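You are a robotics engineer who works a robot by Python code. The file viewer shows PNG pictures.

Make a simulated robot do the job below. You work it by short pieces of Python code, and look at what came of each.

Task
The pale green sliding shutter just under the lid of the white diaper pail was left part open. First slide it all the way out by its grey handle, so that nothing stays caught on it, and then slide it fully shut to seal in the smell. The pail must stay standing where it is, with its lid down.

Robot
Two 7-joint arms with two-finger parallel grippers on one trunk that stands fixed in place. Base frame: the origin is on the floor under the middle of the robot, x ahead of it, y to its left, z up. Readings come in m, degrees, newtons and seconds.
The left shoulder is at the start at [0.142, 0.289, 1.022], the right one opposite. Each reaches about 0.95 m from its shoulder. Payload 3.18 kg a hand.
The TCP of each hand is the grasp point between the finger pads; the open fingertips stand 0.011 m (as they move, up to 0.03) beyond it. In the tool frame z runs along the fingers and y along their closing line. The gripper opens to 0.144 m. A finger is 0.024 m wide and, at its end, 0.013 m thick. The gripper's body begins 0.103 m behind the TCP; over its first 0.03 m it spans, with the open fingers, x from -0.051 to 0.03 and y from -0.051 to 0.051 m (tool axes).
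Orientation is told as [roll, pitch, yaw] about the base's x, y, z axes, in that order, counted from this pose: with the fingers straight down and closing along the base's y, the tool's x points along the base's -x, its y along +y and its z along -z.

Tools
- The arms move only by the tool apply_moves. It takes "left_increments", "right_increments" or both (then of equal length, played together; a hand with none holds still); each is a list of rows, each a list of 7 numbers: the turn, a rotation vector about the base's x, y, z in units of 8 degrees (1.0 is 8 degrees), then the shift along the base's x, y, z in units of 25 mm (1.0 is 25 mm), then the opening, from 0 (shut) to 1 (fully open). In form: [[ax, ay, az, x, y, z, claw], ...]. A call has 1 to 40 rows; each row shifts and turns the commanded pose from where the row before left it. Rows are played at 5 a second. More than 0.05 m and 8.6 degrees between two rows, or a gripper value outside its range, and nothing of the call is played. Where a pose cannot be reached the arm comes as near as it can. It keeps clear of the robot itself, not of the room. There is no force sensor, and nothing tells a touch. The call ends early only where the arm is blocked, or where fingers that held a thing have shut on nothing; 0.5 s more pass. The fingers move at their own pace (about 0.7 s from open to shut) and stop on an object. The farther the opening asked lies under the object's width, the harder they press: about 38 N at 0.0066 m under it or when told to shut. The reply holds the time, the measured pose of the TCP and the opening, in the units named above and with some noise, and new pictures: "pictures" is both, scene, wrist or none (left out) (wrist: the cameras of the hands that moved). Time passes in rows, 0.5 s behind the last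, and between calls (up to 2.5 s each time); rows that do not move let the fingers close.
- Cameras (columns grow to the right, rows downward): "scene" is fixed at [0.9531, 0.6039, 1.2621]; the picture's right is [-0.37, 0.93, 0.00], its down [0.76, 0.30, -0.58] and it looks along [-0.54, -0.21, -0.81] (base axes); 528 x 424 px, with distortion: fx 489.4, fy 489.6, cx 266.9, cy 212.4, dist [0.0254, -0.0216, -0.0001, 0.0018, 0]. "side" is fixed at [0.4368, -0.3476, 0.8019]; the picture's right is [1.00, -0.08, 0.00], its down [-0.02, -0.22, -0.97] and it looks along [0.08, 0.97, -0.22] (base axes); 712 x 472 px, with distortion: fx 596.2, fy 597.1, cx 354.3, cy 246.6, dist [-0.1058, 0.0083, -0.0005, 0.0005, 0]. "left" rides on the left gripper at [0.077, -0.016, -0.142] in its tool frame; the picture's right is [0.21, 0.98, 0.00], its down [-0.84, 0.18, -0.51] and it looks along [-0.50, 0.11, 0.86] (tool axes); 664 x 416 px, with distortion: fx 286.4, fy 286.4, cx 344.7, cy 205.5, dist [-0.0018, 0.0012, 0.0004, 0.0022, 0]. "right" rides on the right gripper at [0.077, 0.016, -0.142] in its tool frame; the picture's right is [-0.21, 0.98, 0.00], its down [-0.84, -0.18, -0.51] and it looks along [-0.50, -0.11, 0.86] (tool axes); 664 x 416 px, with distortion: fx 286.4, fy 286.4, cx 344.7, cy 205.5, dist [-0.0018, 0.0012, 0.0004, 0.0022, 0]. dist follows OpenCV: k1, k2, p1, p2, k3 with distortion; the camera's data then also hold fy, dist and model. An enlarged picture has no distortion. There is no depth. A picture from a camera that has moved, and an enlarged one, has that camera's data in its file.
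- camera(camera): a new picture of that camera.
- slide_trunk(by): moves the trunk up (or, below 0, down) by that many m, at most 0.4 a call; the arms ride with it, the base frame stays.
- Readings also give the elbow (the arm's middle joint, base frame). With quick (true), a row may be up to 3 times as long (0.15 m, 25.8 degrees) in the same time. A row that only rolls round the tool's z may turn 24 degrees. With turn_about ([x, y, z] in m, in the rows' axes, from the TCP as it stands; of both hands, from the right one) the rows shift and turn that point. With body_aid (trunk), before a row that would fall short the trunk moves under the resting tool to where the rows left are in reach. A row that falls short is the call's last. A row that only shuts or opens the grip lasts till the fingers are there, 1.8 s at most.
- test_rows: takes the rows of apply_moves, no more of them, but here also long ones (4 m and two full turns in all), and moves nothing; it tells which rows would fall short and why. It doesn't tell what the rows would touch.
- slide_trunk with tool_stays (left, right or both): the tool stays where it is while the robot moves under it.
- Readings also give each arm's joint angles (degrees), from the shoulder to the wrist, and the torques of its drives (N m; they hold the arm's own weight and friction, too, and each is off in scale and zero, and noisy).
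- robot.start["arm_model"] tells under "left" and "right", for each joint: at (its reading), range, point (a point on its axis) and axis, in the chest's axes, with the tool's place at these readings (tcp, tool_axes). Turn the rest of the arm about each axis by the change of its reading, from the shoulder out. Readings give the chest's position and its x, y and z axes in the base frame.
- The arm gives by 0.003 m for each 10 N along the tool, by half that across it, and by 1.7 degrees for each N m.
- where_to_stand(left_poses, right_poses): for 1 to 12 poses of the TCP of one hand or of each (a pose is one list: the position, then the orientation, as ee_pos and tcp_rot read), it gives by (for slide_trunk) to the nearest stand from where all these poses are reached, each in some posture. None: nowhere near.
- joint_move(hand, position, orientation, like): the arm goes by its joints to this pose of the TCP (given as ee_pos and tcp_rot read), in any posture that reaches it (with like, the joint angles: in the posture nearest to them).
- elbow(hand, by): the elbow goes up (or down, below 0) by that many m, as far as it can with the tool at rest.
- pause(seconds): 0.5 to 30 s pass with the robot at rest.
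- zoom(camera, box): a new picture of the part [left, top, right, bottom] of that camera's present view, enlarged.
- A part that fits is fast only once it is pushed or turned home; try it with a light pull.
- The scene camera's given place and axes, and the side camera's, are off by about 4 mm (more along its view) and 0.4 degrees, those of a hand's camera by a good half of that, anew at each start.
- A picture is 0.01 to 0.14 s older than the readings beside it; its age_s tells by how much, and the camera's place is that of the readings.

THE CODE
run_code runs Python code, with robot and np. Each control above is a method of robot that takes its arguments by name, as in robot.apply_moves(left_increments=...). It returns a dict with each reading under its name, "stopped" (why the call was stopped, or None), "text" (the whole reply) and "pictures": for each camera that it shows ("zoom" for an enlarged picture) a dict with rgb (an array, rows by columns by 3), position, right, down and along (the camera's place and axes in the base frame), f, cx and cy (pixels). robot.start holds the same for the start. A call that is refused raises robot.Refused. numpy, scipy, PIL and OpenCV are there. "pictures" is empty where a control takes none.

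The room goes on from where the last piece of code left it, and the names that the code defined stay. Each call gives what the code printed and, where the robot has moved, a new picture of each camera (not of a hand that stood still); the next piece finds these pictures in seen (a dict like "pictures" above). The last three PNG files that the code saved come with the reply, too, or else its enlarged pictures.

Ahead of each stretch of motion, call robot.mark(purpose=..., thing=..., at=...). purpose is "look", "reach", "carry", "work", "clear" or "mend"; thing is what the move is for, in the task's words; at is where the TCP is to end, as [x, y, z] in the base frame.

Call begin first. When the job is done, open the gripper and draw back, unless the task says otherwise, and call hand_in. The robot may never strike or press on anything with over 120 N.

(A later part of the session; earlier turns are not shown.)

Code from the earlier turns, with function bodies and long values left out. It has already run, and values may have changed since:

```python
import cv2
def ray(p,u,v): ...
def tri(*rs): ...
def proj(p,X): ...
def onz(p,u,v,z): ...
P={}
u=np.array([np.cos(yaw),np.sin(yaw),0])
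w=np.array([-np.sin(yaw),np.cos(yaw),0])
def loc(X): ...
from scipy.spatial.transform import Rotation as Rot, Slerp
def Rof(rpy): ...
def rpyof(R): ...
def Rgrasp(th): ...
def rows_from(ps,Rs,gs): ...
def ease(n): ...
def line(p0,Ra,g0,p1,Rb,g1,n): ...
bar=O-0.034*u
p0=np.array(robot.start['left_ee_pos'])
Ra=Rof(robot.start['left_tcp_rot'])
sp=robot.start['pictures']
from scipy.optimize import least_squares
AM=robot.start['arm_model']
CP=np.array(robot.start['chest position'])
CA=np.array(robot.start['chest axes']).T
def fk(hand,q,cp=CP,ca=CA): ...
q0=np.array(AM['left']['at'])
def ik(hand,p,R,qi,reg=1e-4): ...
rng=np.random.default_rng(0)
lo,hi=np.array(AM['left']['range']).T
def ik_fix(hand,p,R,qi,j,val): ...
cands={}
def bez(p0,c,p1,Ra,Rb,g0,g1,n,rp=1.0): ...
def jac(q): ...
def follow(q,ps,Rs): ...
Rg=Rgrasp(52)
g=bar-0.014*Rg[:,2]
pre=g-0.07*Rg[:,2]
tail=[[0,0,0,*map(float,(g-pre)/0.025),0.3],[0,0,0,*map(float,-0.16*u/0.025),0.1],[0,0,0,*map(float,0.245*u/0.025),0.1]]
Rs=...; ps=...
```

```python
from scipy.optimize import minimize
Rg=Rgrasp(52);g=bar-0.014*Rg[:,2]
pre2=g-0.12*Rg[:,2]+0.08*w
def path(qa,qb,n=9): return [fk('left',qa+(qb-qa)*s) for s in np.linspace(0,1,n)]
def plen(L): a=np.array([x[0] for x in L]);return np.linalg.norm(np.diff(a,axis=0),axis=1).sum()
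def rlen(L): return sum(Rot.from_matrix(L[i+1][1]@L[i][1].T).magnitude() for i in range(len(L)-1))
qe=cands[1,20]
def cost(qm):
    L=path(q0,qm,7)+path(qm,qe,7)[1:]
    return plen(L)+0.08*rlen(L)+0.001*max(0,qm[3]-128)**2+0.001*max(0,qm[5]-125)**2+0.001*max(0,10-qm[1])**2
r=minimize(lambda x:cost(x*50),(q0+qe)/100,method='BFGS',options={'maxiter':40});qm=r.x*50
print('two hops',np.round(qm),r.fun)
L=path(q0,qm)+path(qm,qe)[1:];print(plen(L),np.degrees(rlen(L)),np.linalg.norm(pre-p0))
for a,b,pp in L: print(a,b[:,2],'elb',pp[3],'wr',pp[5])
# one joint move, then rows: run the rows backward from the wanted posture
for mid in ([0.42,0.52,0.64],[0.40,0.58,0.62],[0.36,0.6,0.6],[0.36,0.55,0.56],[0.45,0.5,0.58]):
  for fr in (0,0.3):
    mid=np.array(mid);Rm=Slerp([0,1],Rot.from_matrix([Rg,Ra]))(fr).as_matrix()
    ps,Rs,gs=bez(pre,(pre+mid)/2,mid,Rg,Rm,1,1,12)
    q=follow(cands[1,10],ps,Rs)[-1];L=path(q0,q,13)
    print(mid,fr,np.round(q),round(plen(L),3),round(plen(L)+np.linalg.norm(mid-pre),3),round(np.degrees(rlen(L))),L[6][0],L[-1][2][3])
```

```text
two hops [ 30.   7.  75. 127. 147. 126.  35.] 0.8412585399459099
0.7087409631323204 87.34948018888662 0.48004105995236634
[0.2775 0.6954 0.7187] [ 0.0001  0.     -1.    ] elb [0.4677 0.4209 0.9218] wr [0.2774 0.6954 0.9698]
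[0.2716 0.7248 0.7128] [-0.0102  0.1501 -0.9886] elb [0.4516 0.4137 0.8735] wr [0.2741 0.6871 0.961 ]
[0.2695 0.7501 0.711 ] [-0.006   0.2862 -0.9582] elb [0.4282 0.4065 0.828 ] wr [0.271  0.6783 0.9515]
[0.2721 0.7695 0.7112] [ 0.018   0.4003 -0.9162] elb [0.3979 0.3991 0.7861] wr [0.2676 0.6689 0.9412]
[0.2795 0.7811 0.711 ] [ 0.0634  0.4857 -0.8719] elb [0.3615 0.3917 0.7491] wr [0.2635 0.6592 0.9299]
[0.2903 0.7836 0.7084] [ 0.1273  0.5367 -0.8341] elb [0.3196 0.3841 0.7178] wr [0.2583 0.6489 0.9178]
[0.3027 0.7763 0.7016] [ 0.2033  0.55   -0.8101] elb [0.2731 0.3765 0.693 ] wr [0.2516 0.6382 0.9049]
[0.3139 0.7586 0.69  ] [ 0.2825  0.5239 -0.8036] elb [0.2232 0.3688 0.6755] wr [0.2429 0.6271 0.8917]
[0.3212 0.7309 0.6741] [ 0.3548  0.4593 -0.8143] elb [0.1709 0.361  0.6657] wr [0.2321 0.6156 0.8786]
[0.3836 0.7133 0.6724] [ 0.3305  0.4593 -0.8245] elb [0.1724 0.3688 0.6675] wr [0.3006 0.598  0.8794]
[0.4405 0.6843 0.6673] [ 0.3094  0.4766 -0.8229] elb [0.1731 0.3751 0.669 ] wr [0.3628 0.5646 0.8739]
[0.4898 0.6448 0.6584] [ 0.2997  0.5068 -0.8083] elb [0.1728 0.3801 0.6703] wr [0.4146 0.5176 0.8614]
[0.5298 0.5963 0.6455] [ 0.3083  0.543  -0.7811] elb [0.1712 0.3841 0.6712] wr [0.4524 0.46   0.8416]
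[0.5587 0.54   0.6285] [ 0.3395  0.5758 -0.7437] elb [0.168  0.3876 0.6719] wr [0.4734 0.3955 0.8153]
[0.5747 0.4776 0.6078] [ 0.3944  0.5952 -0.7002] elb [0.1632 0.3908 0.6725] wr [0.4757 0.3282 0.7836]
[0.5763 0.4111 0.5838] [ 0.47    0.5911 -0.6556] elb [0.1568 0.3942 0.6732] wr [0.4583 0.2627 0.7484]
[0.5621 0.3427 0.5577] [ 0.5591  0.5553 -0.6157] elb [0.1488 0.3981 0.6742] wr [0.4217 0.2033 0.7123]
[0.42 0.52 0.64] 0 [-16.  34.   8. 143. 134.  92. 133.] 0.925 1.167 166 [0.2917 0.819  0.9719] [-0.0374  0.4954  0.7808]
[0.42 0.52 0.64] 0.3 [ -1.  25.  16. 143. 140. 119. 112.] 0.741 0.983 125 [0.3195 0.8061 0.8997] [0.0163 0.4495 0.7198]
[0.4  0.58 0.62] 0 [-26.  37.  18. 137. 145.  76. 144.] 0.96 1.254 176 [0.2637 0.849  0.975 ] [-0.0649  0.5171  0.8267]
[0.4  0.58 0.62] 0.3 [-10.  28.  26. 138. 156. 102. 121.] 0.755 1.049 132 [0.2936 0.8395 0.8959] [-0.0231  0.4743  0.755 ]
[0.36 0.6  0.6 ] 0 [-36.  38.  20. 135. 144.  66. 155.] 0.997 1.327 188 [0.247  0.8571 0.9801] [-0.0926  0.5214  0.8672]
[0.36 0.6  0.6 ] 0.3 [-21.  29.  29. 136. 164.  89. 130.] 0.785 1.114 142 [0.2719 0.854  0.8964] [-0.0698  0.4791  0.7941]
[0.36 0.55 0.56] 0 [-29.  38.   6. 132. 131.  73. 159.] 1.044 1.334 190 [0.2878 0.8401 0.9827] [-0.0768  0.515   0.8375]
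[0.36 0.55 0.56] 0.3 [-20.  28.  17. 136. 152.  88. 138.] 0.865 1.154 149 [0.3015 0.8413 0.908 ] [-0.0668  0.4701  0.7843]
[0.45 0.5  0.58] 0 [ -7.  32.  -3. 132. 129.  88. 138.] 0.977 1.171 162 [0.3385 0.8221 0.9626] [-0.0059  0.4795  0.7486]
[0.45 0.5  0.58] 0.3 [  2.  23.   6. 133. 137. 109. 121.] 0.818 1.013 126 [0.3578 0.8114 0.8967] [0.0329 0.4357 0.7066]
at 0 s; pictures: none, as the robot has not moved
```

```python
print('shelf foot',onz(sp['side'],265,400,0),onz(sp['left'],520,122,0),onz(sp['scene'],398,147,0),onz(sp['scene'],527,312,0))
for z in (0.8,0.85,0.9,0.95,1.0): print('wall shelf',z,onz(sp['scene'],335,423,z),onz(sp['scene'],527,335,z),onz(sp['side'],612,19,z),onz(sp['side'],532,24,z))
def cost3(x):
    a,b=x[:7]*50,x[7:]*50
    L=path(q0,a,5)+path(a,b,5)[1:]+path(b,qe,5)[1:]
    pen=sum(0.001*max(0,q[3]-132)**2+0.001*max(0,q[5]-125)**2+0.001*max(0,8-q[1])**2+0.001*max(0,q[4]-150)**2 for q in (a,b))
    return plen(L)+0.08*rlen(L)+pen
x0=np.r_[(q0+2*qm)/3,(2*qm+qe)/3]/50
r=minimize(cost3,x0,method='BFGS',options={'maxiter':50});qa,qb=r.x[:7]*50,r.x[7:]*50
print(np.round(qa),np.round(qb),np.round(qe))
L=path(q0,qa,6)+path(qa,qb,6)[1:]+path(qb,qe,6)[1:];print(plen(L),np.degrees(rlen(L)))
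for a,b,pp in L: print(a,np.round(rpyof(b)),'elb',pp[3],'wr',pp[5])
```

```text
shelf foot [0.311  1.2126 0.    ] [0.3067 1.2323 0.    ] [-0.3105  0.5991  0.    ] [0.1687 1.0628 0.    ]
wall shelf 0.8 [0.8377 0.6232 0.8   ] [0.691  0.7738 0.8   ] [ 0.4305 -0.3596  0.8   ] [ 0.4318 -0.3607  0.8   ]
wall shelf 0.85 [0.8501 0.6211 0.85  ] [0.7194 0.7554 0.85  ] [ 0.5955 -0.0444  0.85  ] [ 0.5633 -0.0152  0.85  ]
wall shelf 0.9 [0.8626 0.619  0.9   ] [0.7478 0.737  0.9   ] [0.7604 0.2709 0.9   ] [0.6947 0.3304 0.9   ]
wall shelf 0.95 [0.8751 0.6169 0.95  ] [0.7761 0.7187 0.95  ] [0.9254 0.5861 0.95  ] [0.8262 0.6759 0.95  ]
wall shelf 1.0 [0.8876 0.6148 1.    ] [0.8045 0.7003 1.    ] [1.0903 0.9013 1.    ] [0.9577 1.0215 1.    ]
[ 68.   5.  77. 119.  90. 126.  19.] [ 20.   6.  58. 132. 143. 125.  53.] [ 23.  20. -31. 116. 108. 111. 130.]
0.6271653650928115 83.34963420958256
[0.2775 0.6954 0.7187] [ 0. -0.  0.] elb [0.4677 0.4209 0.9218] wr [0.2774 0.6954 0.9698]
[0.2793 0.7123 0.7183] [ 6.  2. -1.] elb [0.4596 0.4079 0.8863] wr [0.2877 0.6865 0.9679]
[0.285  0.7256 0.717 ] [11.  4. -2.] elb [0.4473 0.3947 0.8516] wr [0.2986 0.6764 0.9629]
[0.2941 0.7346 0.7138] [16.  5. -4.] elb [0.4307 0.3812 0.8183] wr [0.3096 0.6651 0.9546]
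[0.306  0.7386 0.7076] [19.  6. -7.] elb [0.41   0.3675 0.7868] wr [0.3199 0.6527 0.9431]
[0.3196 0.7372 0.6977] [ 22.   7. -11.] elb [0.3855 0.3536 0.7579] wr [0.3287 0.639  0.9286]
[0.3205 0.7499 0.7019] [ 29.   6. -12.] elb [0.3392 0.3543 0.722 ] wr [0.3197 0.6265 0.9205]
[0.328  0.7515 0.7029] [ 34.   6. -15.] elb [0.2876 0.355  0.6941] wr [0.3118 0.6122 0.9111]
[0.3391 0.7405 0.6974] [ 36.   4. -20.] elb [0.2321 0.3555 0.6749] wr [0.304  0.5963 0.9   ]
[0.3494 0.7162 0.684 ] [ 36.   3. -25.] elb [0.1742 0.3558 0.665 ] wr [0.2952 0.5791 0.8872]
[0.3541 0.6789 0.6628] [ 33.   1. -31.] elb [0.1155 0.3561 0.6646] wr [0.2843 0.5608 0.8731]
[0.4335 0.6365 0.646 ] [ 34.   1. -32.] elb [0.1275 0.3667 0.6661] wr [0.3639 0.516  0.855 ]
[0.4975 0.5776 0.6283] [ 36.   2. -33.] elb [0.1373 0.3754 0.6678] wr [0.4236 0.4486 0.8306]
[0.5423 0.5061 0.6082] [ 41.   3. -35.] elb [0.1441 0.3828 0.6697] wr [0.4557 0.3668 0.7983]
[0.5647 0.4262 0.5848] [ 46.   2. -39.] elb [0.1479 0.3901 0.6717] wr [0.4554 0.2812 0.7582]
[0.5621 0.3427 0.5577] [ 52.   0. -45.] elb [0.1488 0.3981 0.6742] wr [0.4217 0.2033 0.7123]
at 0 s; pictures: none, as the robot has not moved
```

```python
pre=g-0.09*Rg[:,2]
qe,e=ik_fix('left',pre,Rg,cands[1,20],1,20);print(np.round(qe),e)
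r=minimize(lambda x:cost(x*50),qm/50,method='BFGS',options={'maxiter':25});qm=r.x*50
pm,Rm,_=fk('left',qm);print(np.round(qm),pm,rpyof(Rm))
F=lambda a:[float(x) for x in a]
robot.mark(purpose='reach',thing='grey handle of the sliding shutter',at=F(g))
r1=robot.joint_move(hand='left',position=F(pm),orientation=F(rpyof(Rm)),like=F(qm));print(r1['text'])
qn=np.array(r1['left_joint angles'])
if r1['stopped'] is None and np.abs(qn-qm).max()<15:
    r2=robot.joint_move(hand='left',position=F(pre),orientation=F(rpyof(Rg)),like=F(qe));print(r2['text'])
```

```text
[ 23.  20. -33. 118. 105. 115. 127.] 9.103571572573337e-13
[ 30.   7.  75. 128. 147. 126.  35.] [0.3182 0.7304 0.677 ] [ 35.6133  -3.3496 -31.9754]
time: 3.4
left_ee_pos: [0.3174, 0.7304, 0.6779]
left_tcp_rot: [35.6, -3.2, -31.7]
left_gripper_width: 0.1438
left_joint angles: [31.5, 6.3, 75.8, 128.0, 145.0, 127.3, 32.5]
left_joint torques: [3.3, 12.67, -0.46, 7.37, 0.33, -0.34, 0.02]
left_elbow: [0.1805, 0.359, 0.6662]
right_ee_pos: [0.5613, 0.1074, 0.7009]
right_tcp_rot: [0.0, 0.0, -0.1]
right_gripper_width: 0.1441
right_joint angles: [114.0, -5.6, -98.0, 79.2, -121.5, 98.4, -125.0]
right_joint torques: [22.42, 0.09, 8.22, -0.42, 0.13, 0.1, -0.08]
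right_elbow: [0.5015, -0.2201, 1.0]
trunk travel left (down, up): [-0.11, 0.26]
chest position: [0.1247, 0.0003, 1.0313]
chest axes: [[0.8921, 0.0, -0.4518], [0.0, 1.0, 0.0], [0.4518, 0.0, 0.8921]]
time: 7.6
left_ee_pos: [0.5513, 0.3326, 0.5706]
left_tcp_rot: [52.0, 0.0, -45.3]
left_gripper_width: 0.1438
left_joint angles: [23.8, 20.7, -33.8, 118.8, 105.1, 116.1, 127.3]
left_joint torques: [8.17, 2.77, 2.93, 8.37, -0.95, -0.93, 0.09]
left_elbow: [0.152, 0.4004, 0.674]
right_ee_pos: [0.5613, 0.1074, 0.7007]
right_tcp_rot: [0.0, 0.0, -0.1]
right_gripper_width: 0.1437
right_joint angles: [114.0, -5.6, -98.0, 79.2, -121.5, 98.4, -125.0]
right_joint torques: [23.22, -0.02, 8.21, -0.13, 0.1, 0.12, -0.06]
right_elbow: [0.5015, -0.2201, 1.0]
trunk travel left (down, up): [-0.11, 0.26]
chest position: [0.1248, 0.0003, 1.0313]
chest axes: [[0.8921, 0.0, -0.4517], [0.0, 1.0, 0.0], [0.4517, 0.0, 0.8921]]
at 8 s; pictures: scene, left, side
```

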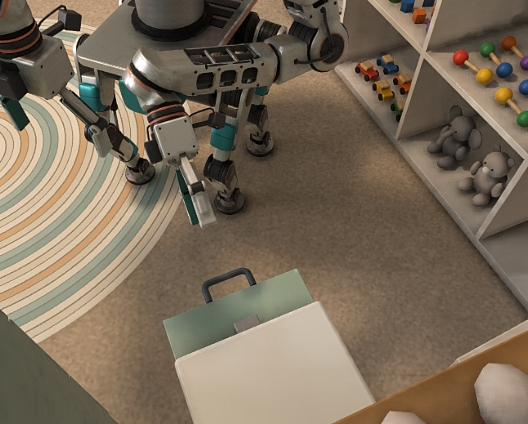

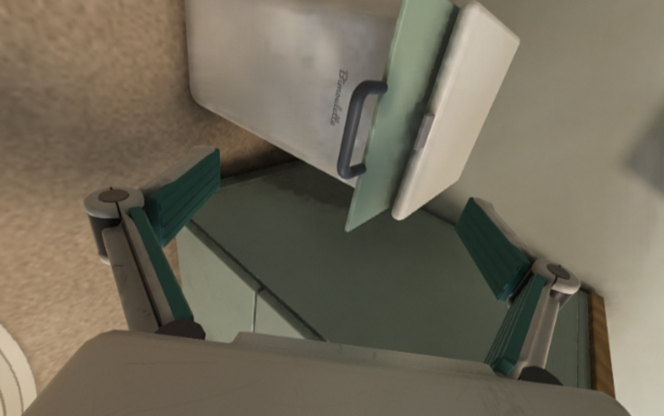

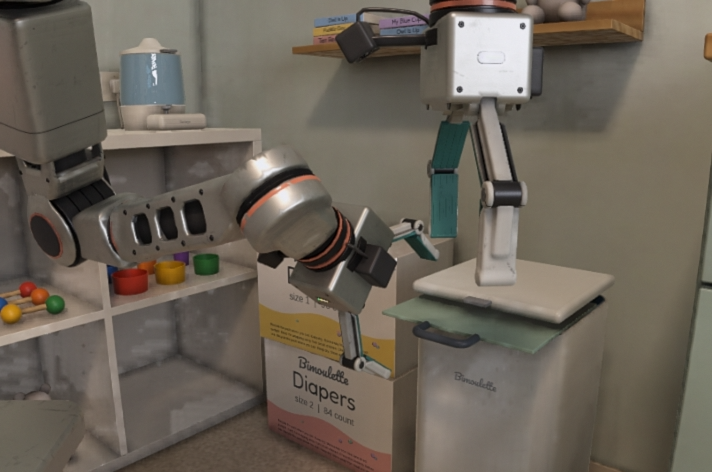

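```python
from PIL import Image, ImageDraw
tail=[[0,0,0,*F((g-pre)/0.025),0.3],[0,0,0,*F(-0.17*u/0.025),0.1],[0,0,0,*F(0.255*u/0.025),0.1]]
print(robot.test_rows(left_increments=tail)['text'])
L1=robot.zoom(camera='left',box=[280,60,480,240])['pictures']['zoom']
D1=robot.zoom(camera='side',box=[330,205,530,395])['pictures']['zoom']
S1=robot.zoom(camera='scene',box=[150,165,320,335])['pictures']['zoom']
def show(p,name,pts):
    im=Image.fromarray(np.asarray(p['rgb']).astype(np.uint8));d=ImageDraw.Draw(im)
    for X in pts:
        a,b=proj(p,X);d.ellipse([a-2,b-2,a+2,b+2],outline=(255,0,0))
    im.save(name)
pc=np.array(r2['left_ee_pos']);Rc=Rof(r2['left_tcp_rot'])
tips=[pc+Rc@np.array([sx*0.012,sy*0.072,0.011]) for sx in (1,-1) for sy in (1,-1)]
for p,n in ((L1,'l.png'),(D1,'d.png'),(S1,'s.png')): show(p,n,[P[k] for k in P if k!='barmid']+[bar]+tips)
```

```text
every row is in reach
at 8 s; pictures: scene, side, l.png, d.png, s.png
```

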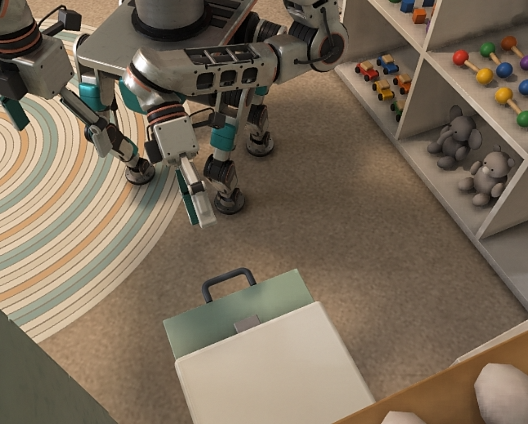

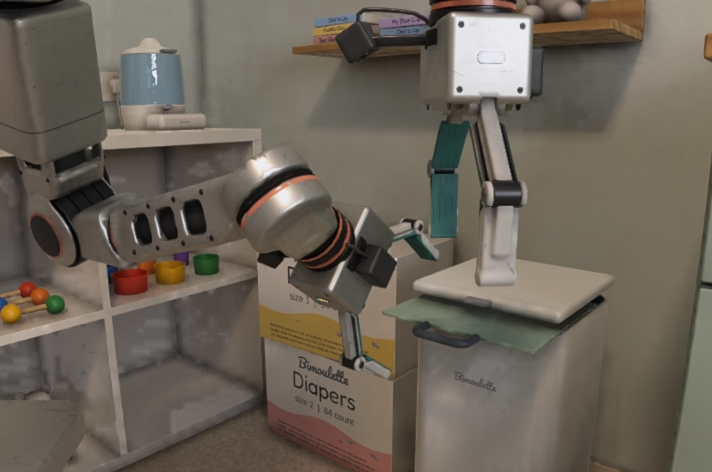

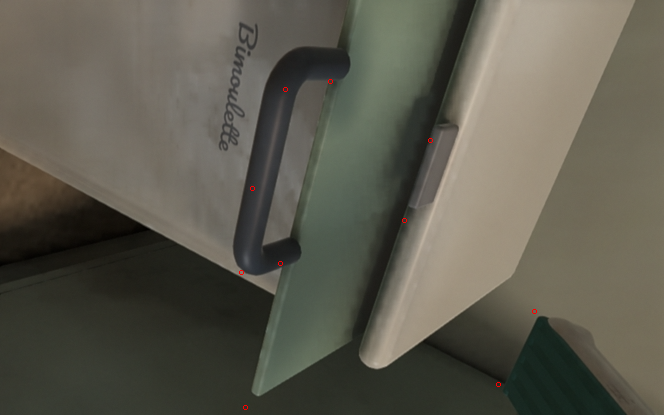

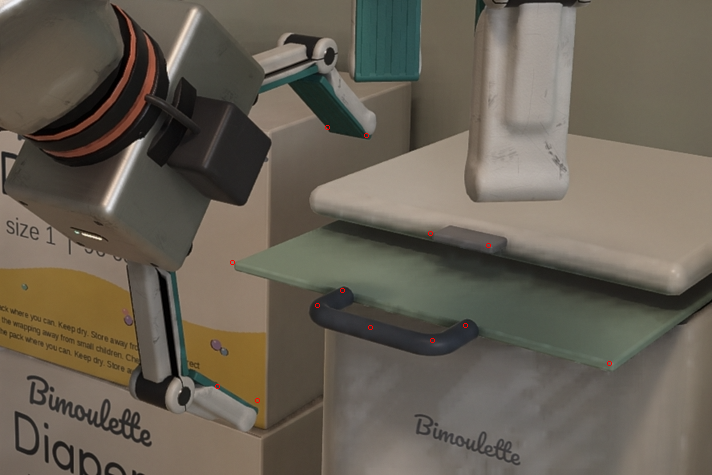

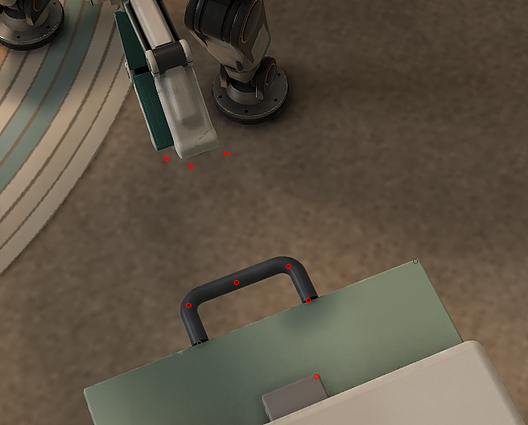

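```python
ds=np.array([8,7.5]);dd=np.array([1,-4.]);dl=np.array([-2,-2.])
obs={'A':[(S1,84,389),(D1,611,367),(L1,259,394)],
'legA':[(S1,200,342),(D1,469,330),(L1,291,251)],
'legB':[(S1,310,298),(D1,343,297),(L1,340,64)],
'tabA':[(S1,262,395),(D1,496,246),(L1,415,208)],
'tabB':[(S1,319,374),(D1,434,233),(L1,446,124)]}
Q={}
for k,v in obs.items():
    X,e=tri(*[ray(c,a+d[0],b+d[1]) for (c,a,b),d in zip(v,(ds,dd,dl))]);Q[k]=X;print(k,X,e,loc(X),X-P[k])
off=(Q['legA']+Q['legB'])/2-(P['legA']+P['legB'])/2
bar2=(Q['legA']+Q['legB'])/2-0.034*u
print(bar2,loc(bar2),'in tool',Rg.T@(bar2-pre))
show(L1,'l.png',[bar2+k*w for k in (-0.025,0,0.025)]+list(Q.values()))
```

```text
A [0.7211 0.3362 0.5057] [0.0019, 0.0025, 0.0017] [ 0.008  -0.1167  0.5057] [ 0.003   0.0085 -0.0019]
legA [0.6629 0.3924 0.5049] [0.0018, 0.0024, 0.0015] [ 0.0064 -0.0358  0.5049] [ 0.0026  0.0074 -0.0021]
legB [0.6051 0.449  0.5052] [0.0013, 0.0021, 0.0019] [0.0053 0.0451 0.5052] [ 0.0007  0.0078 -0.003 ]
tabA [0.6929 0.4514 0.5321] [0.0028, 0.004, 0.0022] [ 0.0693 -0.015   0.5321] [ 0.0031  0.0081 -0.0004]
tabB [0.665  0.4805 0.5318] [0.0018, 0.0029, 0.0029] [0.0699 0.0252 0.5318] [0.002  0.0093 0.0002]
[0.6099 0.3967 0.505 ] [-0.0282  0.0046  0.505 ] in tool [0.0046 0.0028 0.1092]
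at 8 s; pictures: l.png
```

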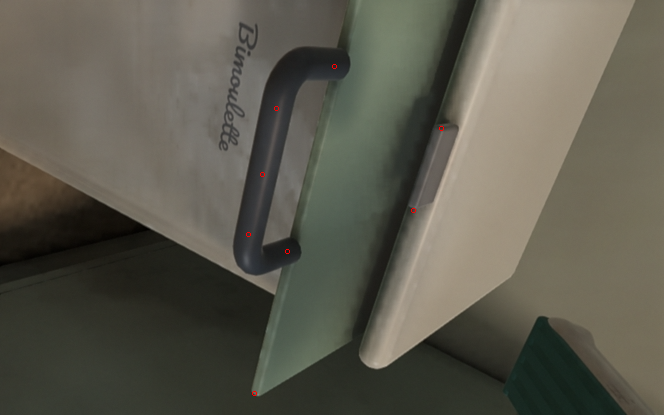

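```python
bar=bar2+0.0005*Rg[:,1]
cmd=pre.copy();grip=1.0
def go(p1,g1,n,gfast=1.0,hold=0):
    global cmd,grip
    s=ease(n)
    ps=[cmd+(p1-cmd)*k for k in s];gs=[grip+(g1-grip)*min(1,gfast*i/n) for i in range(n+1)]
    rows=rows_from(ps,[Rg]*(n+1),gs)+[[0,0,0,0,0,0,g1]]*hold
    r=robot.apply_moves(left_increments=rows)
    cmd=np.array(p1);grip=g1
    print(r['stopped'],r['time'],r['left_ee_pos'],r['left_tcp_rot'],r['left_gripper_width'],'err',np.array(r['left_ee_pos'])-cmd,'\n ',r['left_joint angles'],r['left_joint torques'])
    return r
robot.mark(purpose='reach',thing='grey handle of the sliding shutter',at=F(bar-0.014*Rg[:,2]))
r3=go(bar-0.04*Rg[:,2],0.25,6,1.3)
L2=robot.zoom(camera='left',box=[270,80,470,280])['pictures']['zoom']
D2=robot.zoom(camera='side',box=[380,275,520,370])['pictures']['zoom']
S2=robot.zoom(camera='scene',box=[170,220,290,320])['pictures']['zoom']
pc=np.array(r3['left_ee_pos']);Rc=Rof(r3['left_tcp_rot']);hw=r3['left_gripper_width']/2
tips=[pc+Rc@np.array([sx*0.012,sy*hw,0.028]) for sx in (1,-1) for sy in (1,-1)]
for p,n in ((L2,'l.png'),(D2,'d.png'),(S2,'s.png')): show(p,n,[bar+k*w for k in (-0.025,0,0.025)]+tips)
```

```text
None 9.3 [0.5879, 0.3726, 0.5299] [52.0, 0.0, -45.1] 0.0363 err [ 0.0002 -0.0022 -0.0002] 
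  [26.9, 24.5, -31.8, 109.1, 116.6, 104.4, 137.5] [9.86, 4.82, 3.53, 7.99, -0.99, -0.84, 0.11]
at 9 s; pictures: scene, left, side, l.png, d.png, s.png
```

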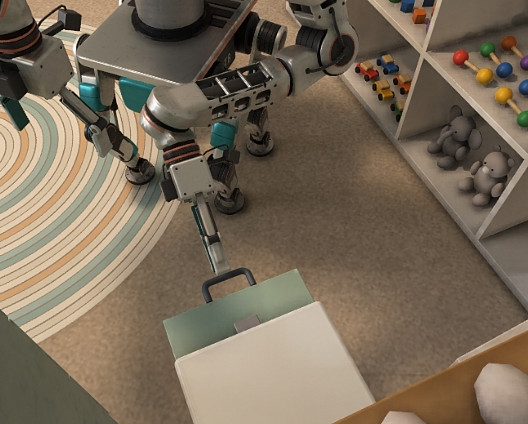

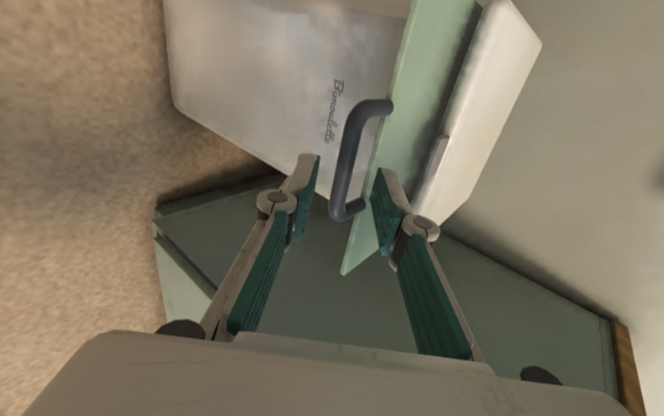

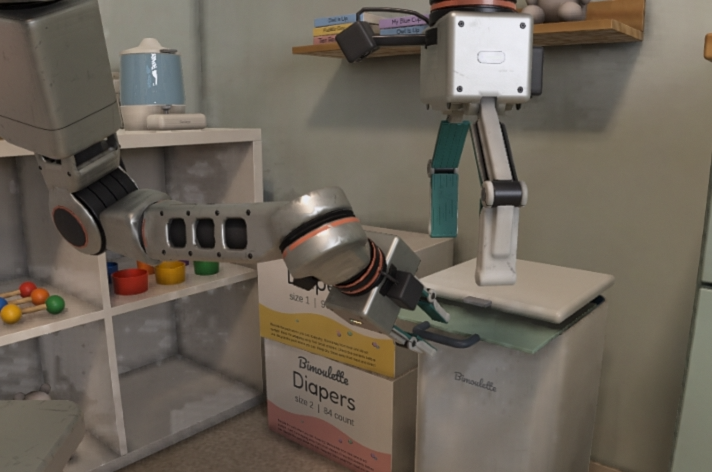

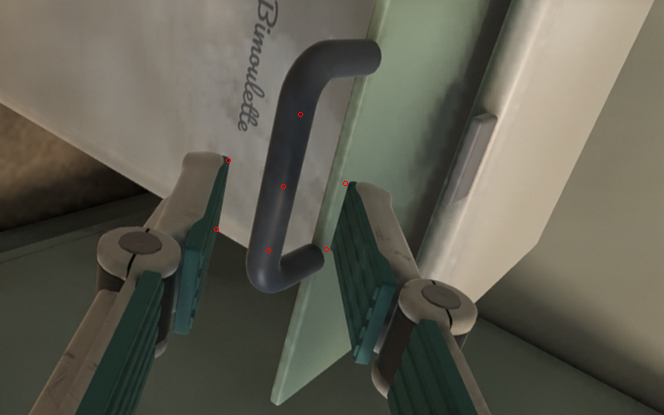

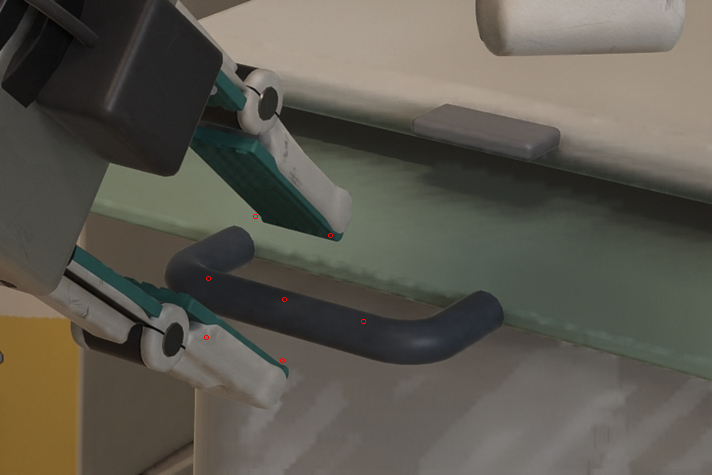

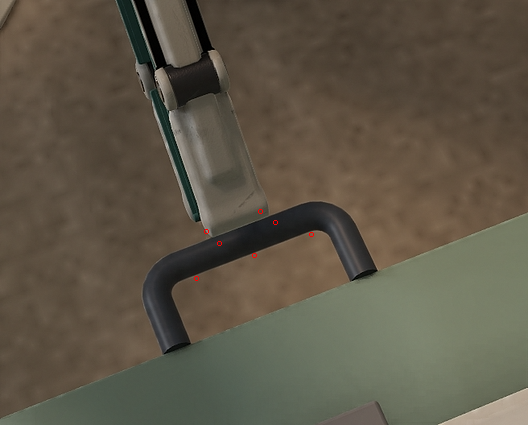

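```python
BS=[150,200,370,400];BD=[520,255,630,345]
refS=robot.zoom(camera='scene',box=BS)['pictures']['zoom'];refD=robot.zoom(camera='side',box=BD)['pictures']['zoom']
g=bar-0.001*Rg[:,1]-0.016*Rg[:,2]
r4=go(g,0.22,4)
r5=robot.apply_moves(left_increments=[[0,0,0,0,0,0,0.0]]);grip=0.0
print(r5['text'])
L3=robot.zoom(camera='left',box=[270,80,470,280])['pictures']['zoom']
D3=robot.zoom(camera='side',box=[380,255,630,375])['pictures']['zoom']
S3=robot.zoom(camera='scene',box=BS)['pictures']['zoom']
```

```text
None 10.5 [0.6008, 0.3883, 0.5128] [52.0, 0.0, -45.1] 0.0331 err [ 0.0001  0.0007 -0.0017] 
  [27.8, 24.8, -30.9, 104.9, 119.8, 99.4, 140.7] [10.07, 5.37, 4.07, 8.02, -0.98, -0.79, 0.12]
time: 11.3
left_ee_pos: [0.601, 0.3887, 0.5131]
left_tcp_rot: [52.0, -0.1, -44.9]
left_gripper_width: 0.0115
left_joint angles: [27.7, 24.8, -30.8, 104.9, 119.9, 99.4, 141.0]
left_joint torques: [8.91, 3.99, 3.47, 7.86, -0.86, -0.74, -0.09]
left_elbow: [0.1743, 0.4291, 0.6839]
right_ee_pos: [0.5613, 0.1073, 0.7006]
right_tcp_rot: [0.0, 0.0, -0.1]
right_gripper_width: 0.144
right_joint angles: [114.0, -5.6, -98.0, 79.1, -121.5, 98.3, -125.0]
right_joint torques: [22.36, -0.49, 8.72, -0.33, 0.08, 0.06, -0.09]
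right_elbow: [0.5015, -0.2201, 1.0]
left joints allow a turn about the tool's z of: [360.0, -50.0]
trunk travel left (down, up): [-0.11, 0.26]
chest position: [0.1246, 0.0003, 1.0315]
chest axes: [[0.8924, 0.0, -0.4512], [0.0, 1.0, 0.0], [0.4512, 0.0, 0.8924]]
at 11 s; pictures: scene, left, side, 049_zoom.png, 050_zoom.png, 051_zoom.png
```

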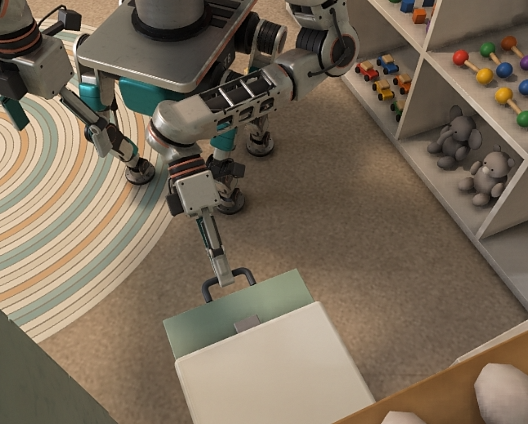

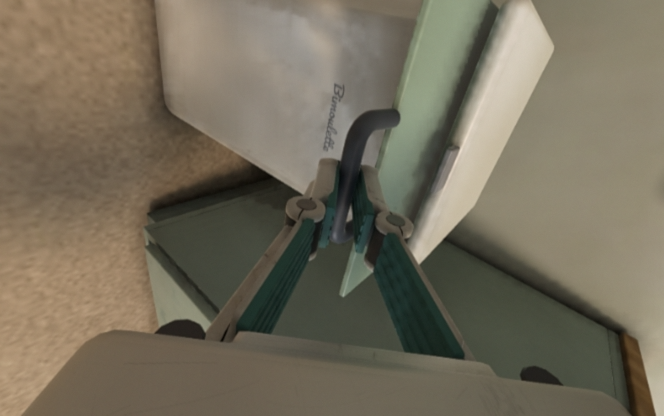

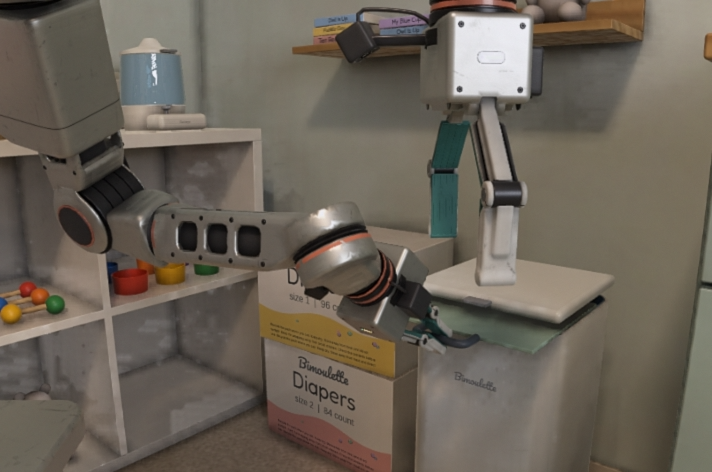

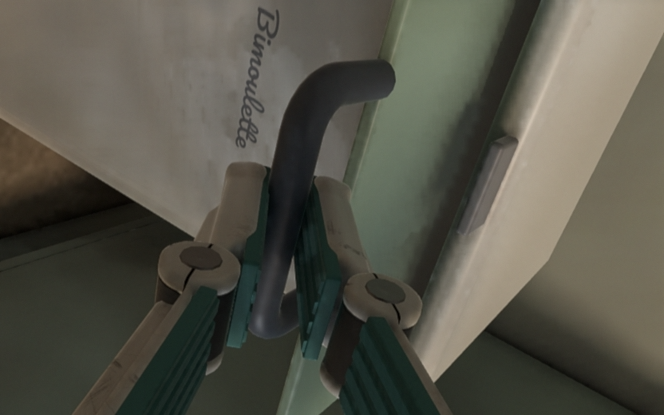

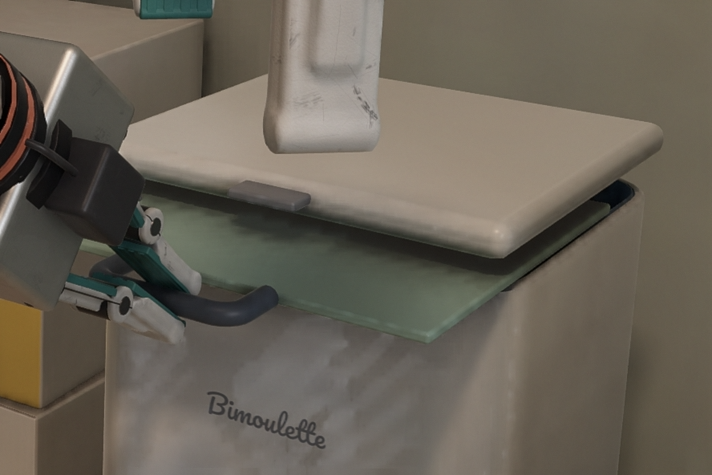

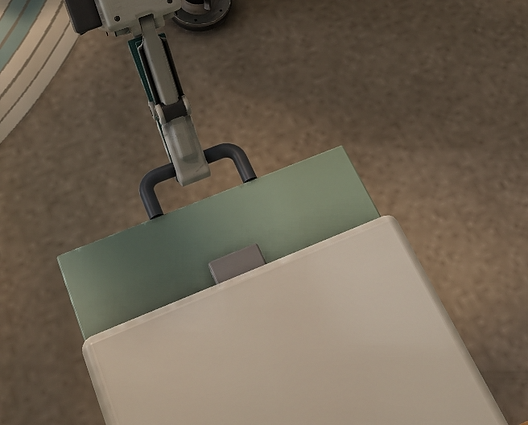

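```python
def gray(p): return cv2.GaussianBlur(cv2.cvtColor(np.asarray(p['rgb']).astype(np.uint8),cv2.COLOR_RGB2GRAY).astype(np.float32),(0,0),1.0)
def track(ref,cur,c,h,guess=None,s=40):
    a,b=gray(ref),gray(cur);x,y=int(c[0]),int(c[1]);gx,gy=(x,y) if guess is None else map(int,guess)
    T=a[y-h:y+h+1,x-h:x+h+1];x0,y0=max(0,gx-h-s),max(0,gy-h-s)
    M=cv2.matchTemplate(b[y0:gy+h+s+1,x0:gx+h+s+1],T,cv2.TM_CCOEFF_NORMED)
    j,i=np.unravel_index(M.argmax(),M.shape)
    def sub(m,k): return 0 if k in (0,len(m)-1) else 0.5*(m[k-1]-m[k+1])/(m[k-1]-2*m[k]+m[k+1])
    return np.array([x0+i+h+sub(M[j],i),y0+j+h+sub(M[:,i],j)]),float(M.max())
cD=proj(refD,onz(D3,655,132,0.53));print(cD)
def measure():
    s=robot.zoom(camera='scene',box=BS)['pictures']['zoom'];d=robot.zoom(camera='side',box=BD)['pictures']['zoom']
    o={}
    for nm,c,z,mv in (('lidR',(398,228),0.533,0),('lidL',(86,355),0.533,0),('shR',(341,148),0.507,1),('shL',(59,258),0.507,1)):
        X0=onz(refS,*c,z);p,q=track(refS,s,c,13,proj(refS,X0+mv*(cmd-g)),22)
        dX=onz(s,*p,z)-X0;o[nm]=np.array([dX@u*1000,dX@w*1000,q])
    p,q=track(refD,d,cD,55,None,45);dp=p-cD.astype(int)
    o['side']=np.array([dp[0]*0.83/d['f']*1000,dp[1]*0.83/d['f']*1000,q])
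    print('  cmd',round((cmd-g)@u*1000,1),{k:np.round(v,2).tolist() for k,v in o.items()})
    return o
m=measure()
robot.mark(purpose='work',thing='sliding shutter: slide it all the way out by its grey handle',at=F(g-0.10*u))
r=go(g-0.02*u,0.0,4);m=measure()
```

```text
[551.0617 121.1309]
  cmd 0.0 {'lidR': [0.06, -0.05, 1.0], 'lidL': [0.02, -0.0, 1.0], 'shR': [-0.2, 0.02, 1.0], 'shL': [-0.26, 0.03, 1.0], 'side': [-0.0, -0.0, 1.0]}
None 12.6 [0.5868, 0.3743, 0.514] [52.0, -0.2, -44.9] 0.0115 err [ 0.0003  0.0007 -0.0005] 
  [26.2, 23.6, -31.6, 106.5, 116.8, 101.2, 140.6] [7.29, 2.78, 2.08, 7.44, -0.36, -0.5, -0.21]
  cmd -20.0 {'lidR': [0.06, -0.07, 1.0], 'lidL': [0.03, -0.01, 1.0], 'shR': [-19.39, -0.18, 0.98], 'shL': [-19.89, -0.31, 0.95], 'side': [-0.0, -0.0, 1.0]}
at 13 s; pictures: scene, left, side, 054_zoom.png, 056_zoom.png, 057_zoom.png
```

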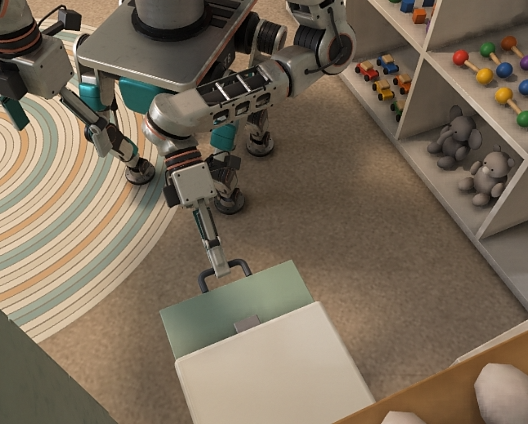

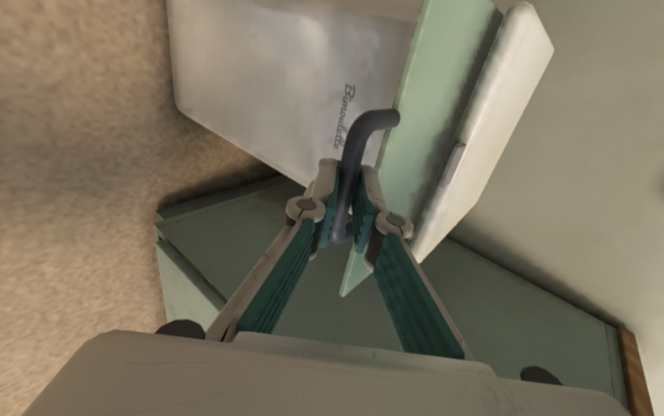

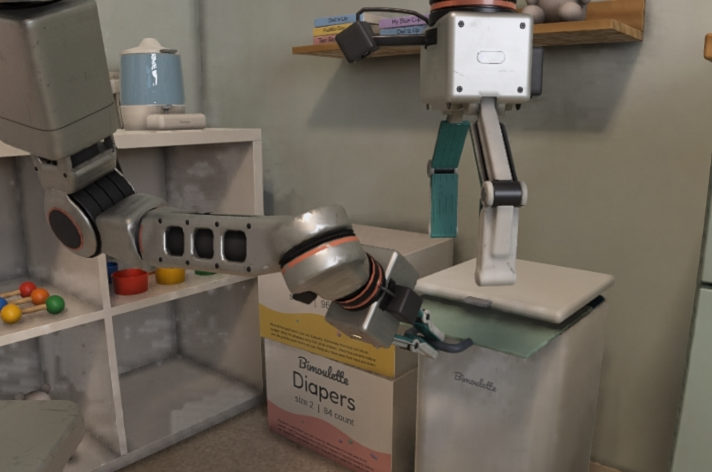

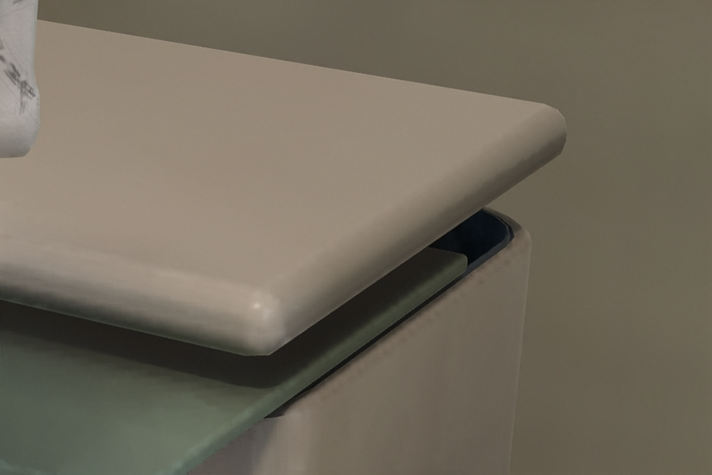

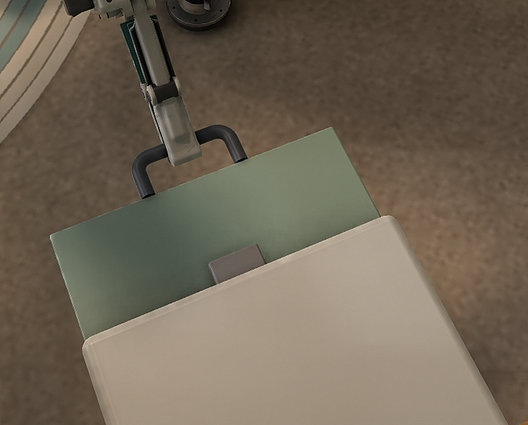

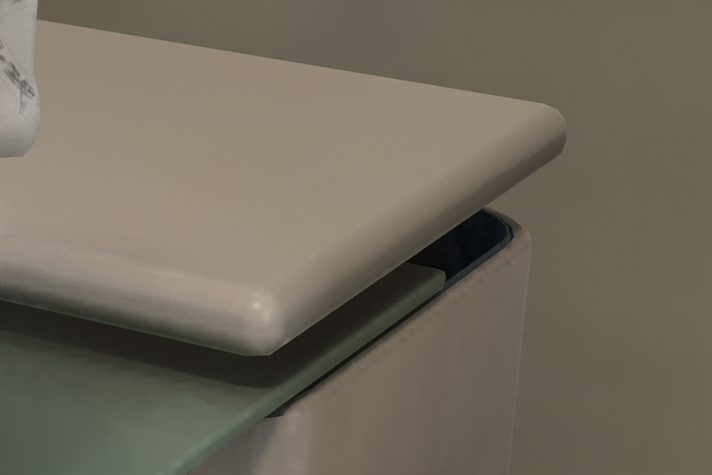

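```python
dist=0.02
while dist<0.15:
    dist+=0.014
    r=go(g-dist*u,0.0,3);m=measure()
    sh=-(m['shR'][0]+m['shL'][0])/2;lid=-(m['lidR'][0]+m['lidL'][0])/2
    if r['stopped'] or abs(lid)>0.6 or dist*1000*0.985-sh>2.0 or min(m['shR'][2],m['shL'][2])<0.7: break
print(dist,sh,lid)
```

```text
None 13.7 [0.5769, 0.3646, 0.5137] [52.1, -0.2, -44.7] 0.0115 err [ 0.0003  0.0009 -0.0008] 
  [25.3, 23.3, -32.9, 107.7, 114.9, 103.0, 140.5] [8.94, 2.64, 2.24, 8.78, -0.99, -0.92, -0.28]
  cmd -34.0 {'lidR': [0.06, -0.08, 1.0], 'lidL': [0.01, -0.02, 1.0], 'shR': [-33.91, 0.01, 0.98], 'shL': [-34.12, -0.48, 0.96], 'side': [0.0, 0.0, 1.0]}
None 14.7 [0.5679, 0.3545, 0.5139] [52.1, -0.2, -44.7] 0.0115 err [ 0.0012  0.0007 -0.0006] 
  [24.2, 22.4, -33.5, 108.7, 112.7, 104.2, 140.0] [8.24, 2.7, 2.45, 8.8, -1.07, -0.62, -0.36]
  cmd -48.0 {'lidR': [0.06, -0.06, 1.0], 'lidL': [0.01, -0.01, 1.0], 'shR': [-48.22, -0.09, 0.98], 'shL': [-47.98, -0.8, 0.94], 'side': [0.01, 0.0, 1.0]}
None 15.8 [0.5567, 0.343, 0.5147] [52.0, -0.3, -44.8] 0.0115 err [-0.     -0.001   0.0002] 
  [23.1, 21.5, -34.1, 109.6, 110.6, 105.3, 139.7] [6.11, 3.39, 2.37, 7.94, -1.11, -0.27, -0.23]
  cmd -62.0 {'lidR': [0.06, -0.06, 1.0], 'lidL': [0.01, 0.0, 1.0], 'shR': [-62.14, -0.19, 0.97], 'shL': [-62.46, -0.71, 0.91], 'side': [-0.01, -0.0, 1.0]}
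None 16.8 [0.5469, 0.3356, 0.5145] [51.9, -0.3, -44.9] 0.0115 err [0.0001 0.0015 0.    ] 
  [22.4, 21.3, -35.5, 110.7, 108.7, 107.0, 139.6] [6.27, 4.04, 2.99, 8.81, -1.71, -0.38, -0.17]
  cmd -76.0 {'lidR': [0.03, 0.16, 1.0], 'lidL': [-0.19, 0.24, 1.0], 'shR': [-76.02, 0.21, 0.97], 'shL': [-77.0, -0.41, 0.9], 'side': [-0.07, 0.02, 1.0]}
None 17.9 [0.5378, 0.3245, 0.5147] [52.1, -0.3, -44.8] 0.0115 err [0.0009 0.0003 0.0002] 
  [21.3, 20.2, -36.2, 111.3, 106.4, 108.0, 139.2] [7.62, 1.88, 1.26, 9.52, -0.9, -1.59, -0.05]
  cmd -90.0 {'lidR': [-0.03, 0.38, 1.0], 'lidL': [-0.26, 0.28, 1.0], 'shR': [-89.6, 0.24, 0.97], 'shL': [-90.74, -0.15, 0.87], 'side': [-0.07, 0.03, 1.0]}
None 18.9 [0.5269, 0.3151, 0.5144] [52.1, -0.3, -44.8] 0.0115 err [-0.      0.0007 -0.0001] 
  [20.2, 19.0, -37.0, 111.9, 104.0, 109.0, 138.8] [7.01, -0.01, 0.62, 9.38, -0.8, -1.36, -0.22]
  cmd -104.0 {'lidR': [0.33, 0.41, 1.0], 'lidL': [-0.2, 0.24, 1.0], 'shR': [-104.11, 0.06, 0.98], 'shL': [-104.58, -0.65, 0.84], 'side': [-0.07, 0.04, 1.0]}
None 20.0 [0.5174, 0.3052, 0.5148] [52.1, -0.3, -44.8] 0.0115 err [0.0004 0.0007 0.0003] 
  [19.1, 18.1, -37.6, 112.5, 102.0, 109.7, 138.5] [5.64, 0.09, 1.05, 8.74, -0.94, -0.76, -0.37]
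  cmd -118.0 {'lidR': [0.29, 0.65, 0.99], 'lidL': [-0.2, 0.23, 1.0], 'shR': [-117.57, 0.01, 0.98], 'shL': [-97.19, -0.94, 0.58], 'side': [-0.08, 0.03, 1.0]}
0.118 107.38009348435224 -0.04487149693837285
at 20 s; pictures: scene, left, side, 076_zoom.png, 078_zoom.png, 079_zoom.png
```

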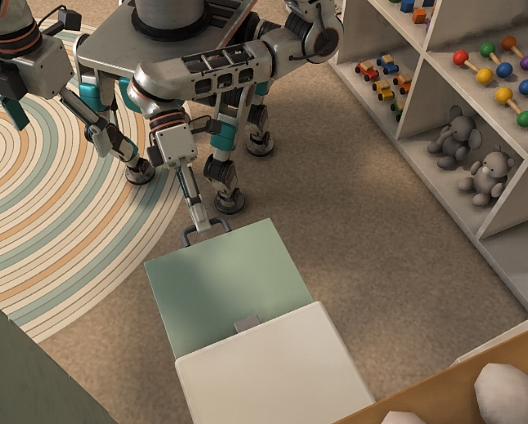

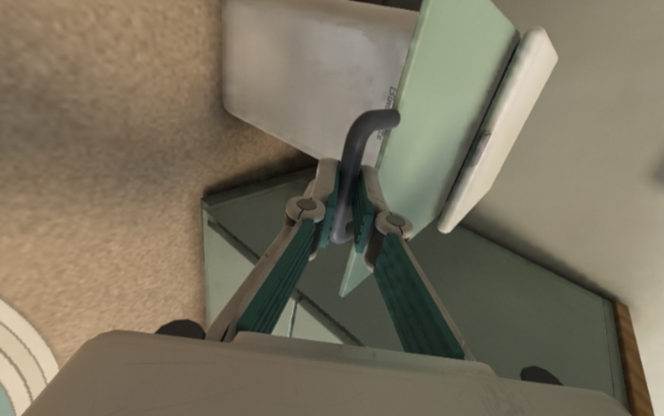

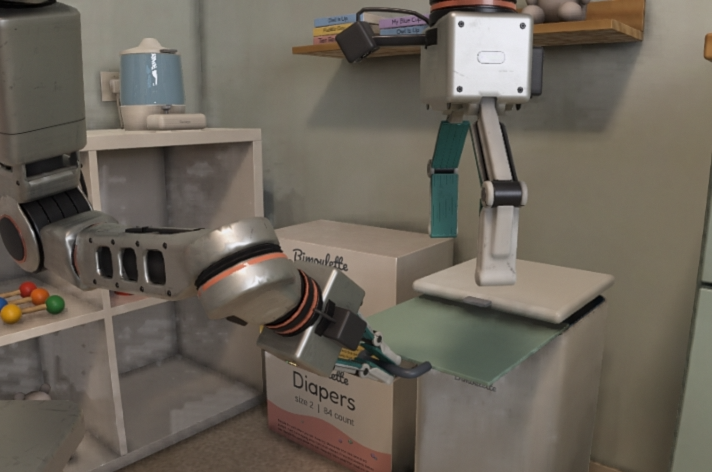

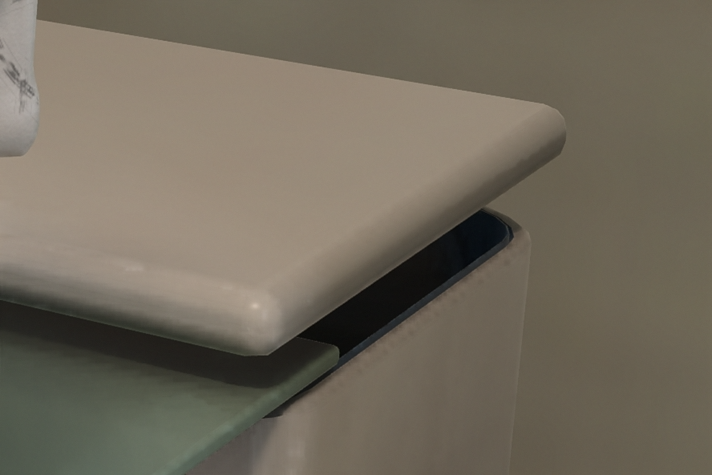

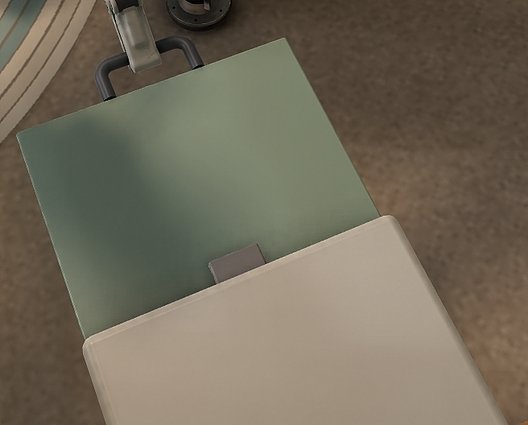

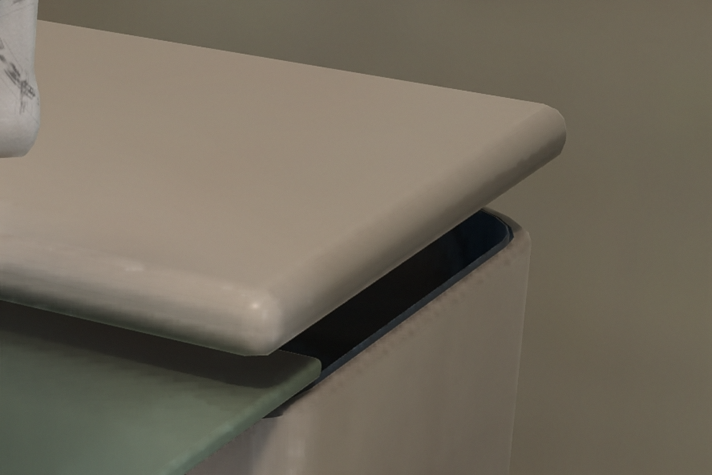

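```python
BS2=[200,170,320,280]
ref2=robot.zoom(camera='scene',box=BS2)['pictures']['zoom']
X2=onz(refS,341,148,0.507)-0.11757*u;c2=proj(ref2,X2).astype(int);X2=onz(ref2,*c2,0.507);cmd2=cmd.copy()
def measure2():
    s2=robot.zoom(camera='scene',box=BS2)['pictures']['zoom']
    p,q=track(ref2,s2,c2,22,proj(ref2,X2+cmd-cmd2),30);sh=117.57-(onz(s2,*p,0.507)-X2)@u*1000
    o=lidpos();print('  cmd',round((g-cmd)@u*1000,1),'shutter',round(sh,2),round(q,2))
    return sh,o
def lidpos():
    s=robot.zoom(camera='scene',box=BS)['pictures']['zoom'];d=robot.zoom(camera='side',box=BD)['pictures']['zoom'];o={}
    for nm,c in (('lidR',(398,228)),('lidL',(86,355))):
        p,q=track(refS,s,c,13,None,22);dX=onz(s,*p,0.533)-onz(refS,*c,0.533);o[nm]=np.array([dX@u*1000,dX@w*1000,q])
    p,q=track(refD,d,cD,55,None,45);dp=p-cD.astype(int)
    o['side']=np.array([dp[0]*0.83/d['f']*1000,dp[1]*0.83/d['f']*1000,q])
    print('  ',{k:np.round(v,2).tolist() for k,v in o.items()});return o
while dist<0.152:
    dist+=0.010
    r=go(g-dist*u,0.0,3);sh,m=measure2();lid=-(m['lidR'][0]+m['lidL'][0])/2
    if r['stopped'] or abs(lid)>0.7 or dist*1000-sh>2.0: break
print(dist,sh,lid)
```

```text
None 21.0 [0.5132, 0.3014, 0.512] [52.3, -0.3, -44.8] 0.0115 err [ 0.0033  0.0039 -0.0025] 
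  [18.6, 17.5, -38.1, 112.4, 100.8, 109.7, 138.9] [3.99, -1.93, -1.49, 11.27, -0.71, -0.73, -0.14]
   {'lidR': [1.46, 0.81, 0.99], 'lidL': [-3.75, 0.08, 0.99], 'side': [-0.96, -0.6, 1.0]}
  cmd 128.0 shutter 122.58 0.99
0.128 122.58042486590658 1.1441710499548539
at 21 s; pictures: scene, left, side, 083_zoom.png, 084_zoom.png, 085_zoom.png
```

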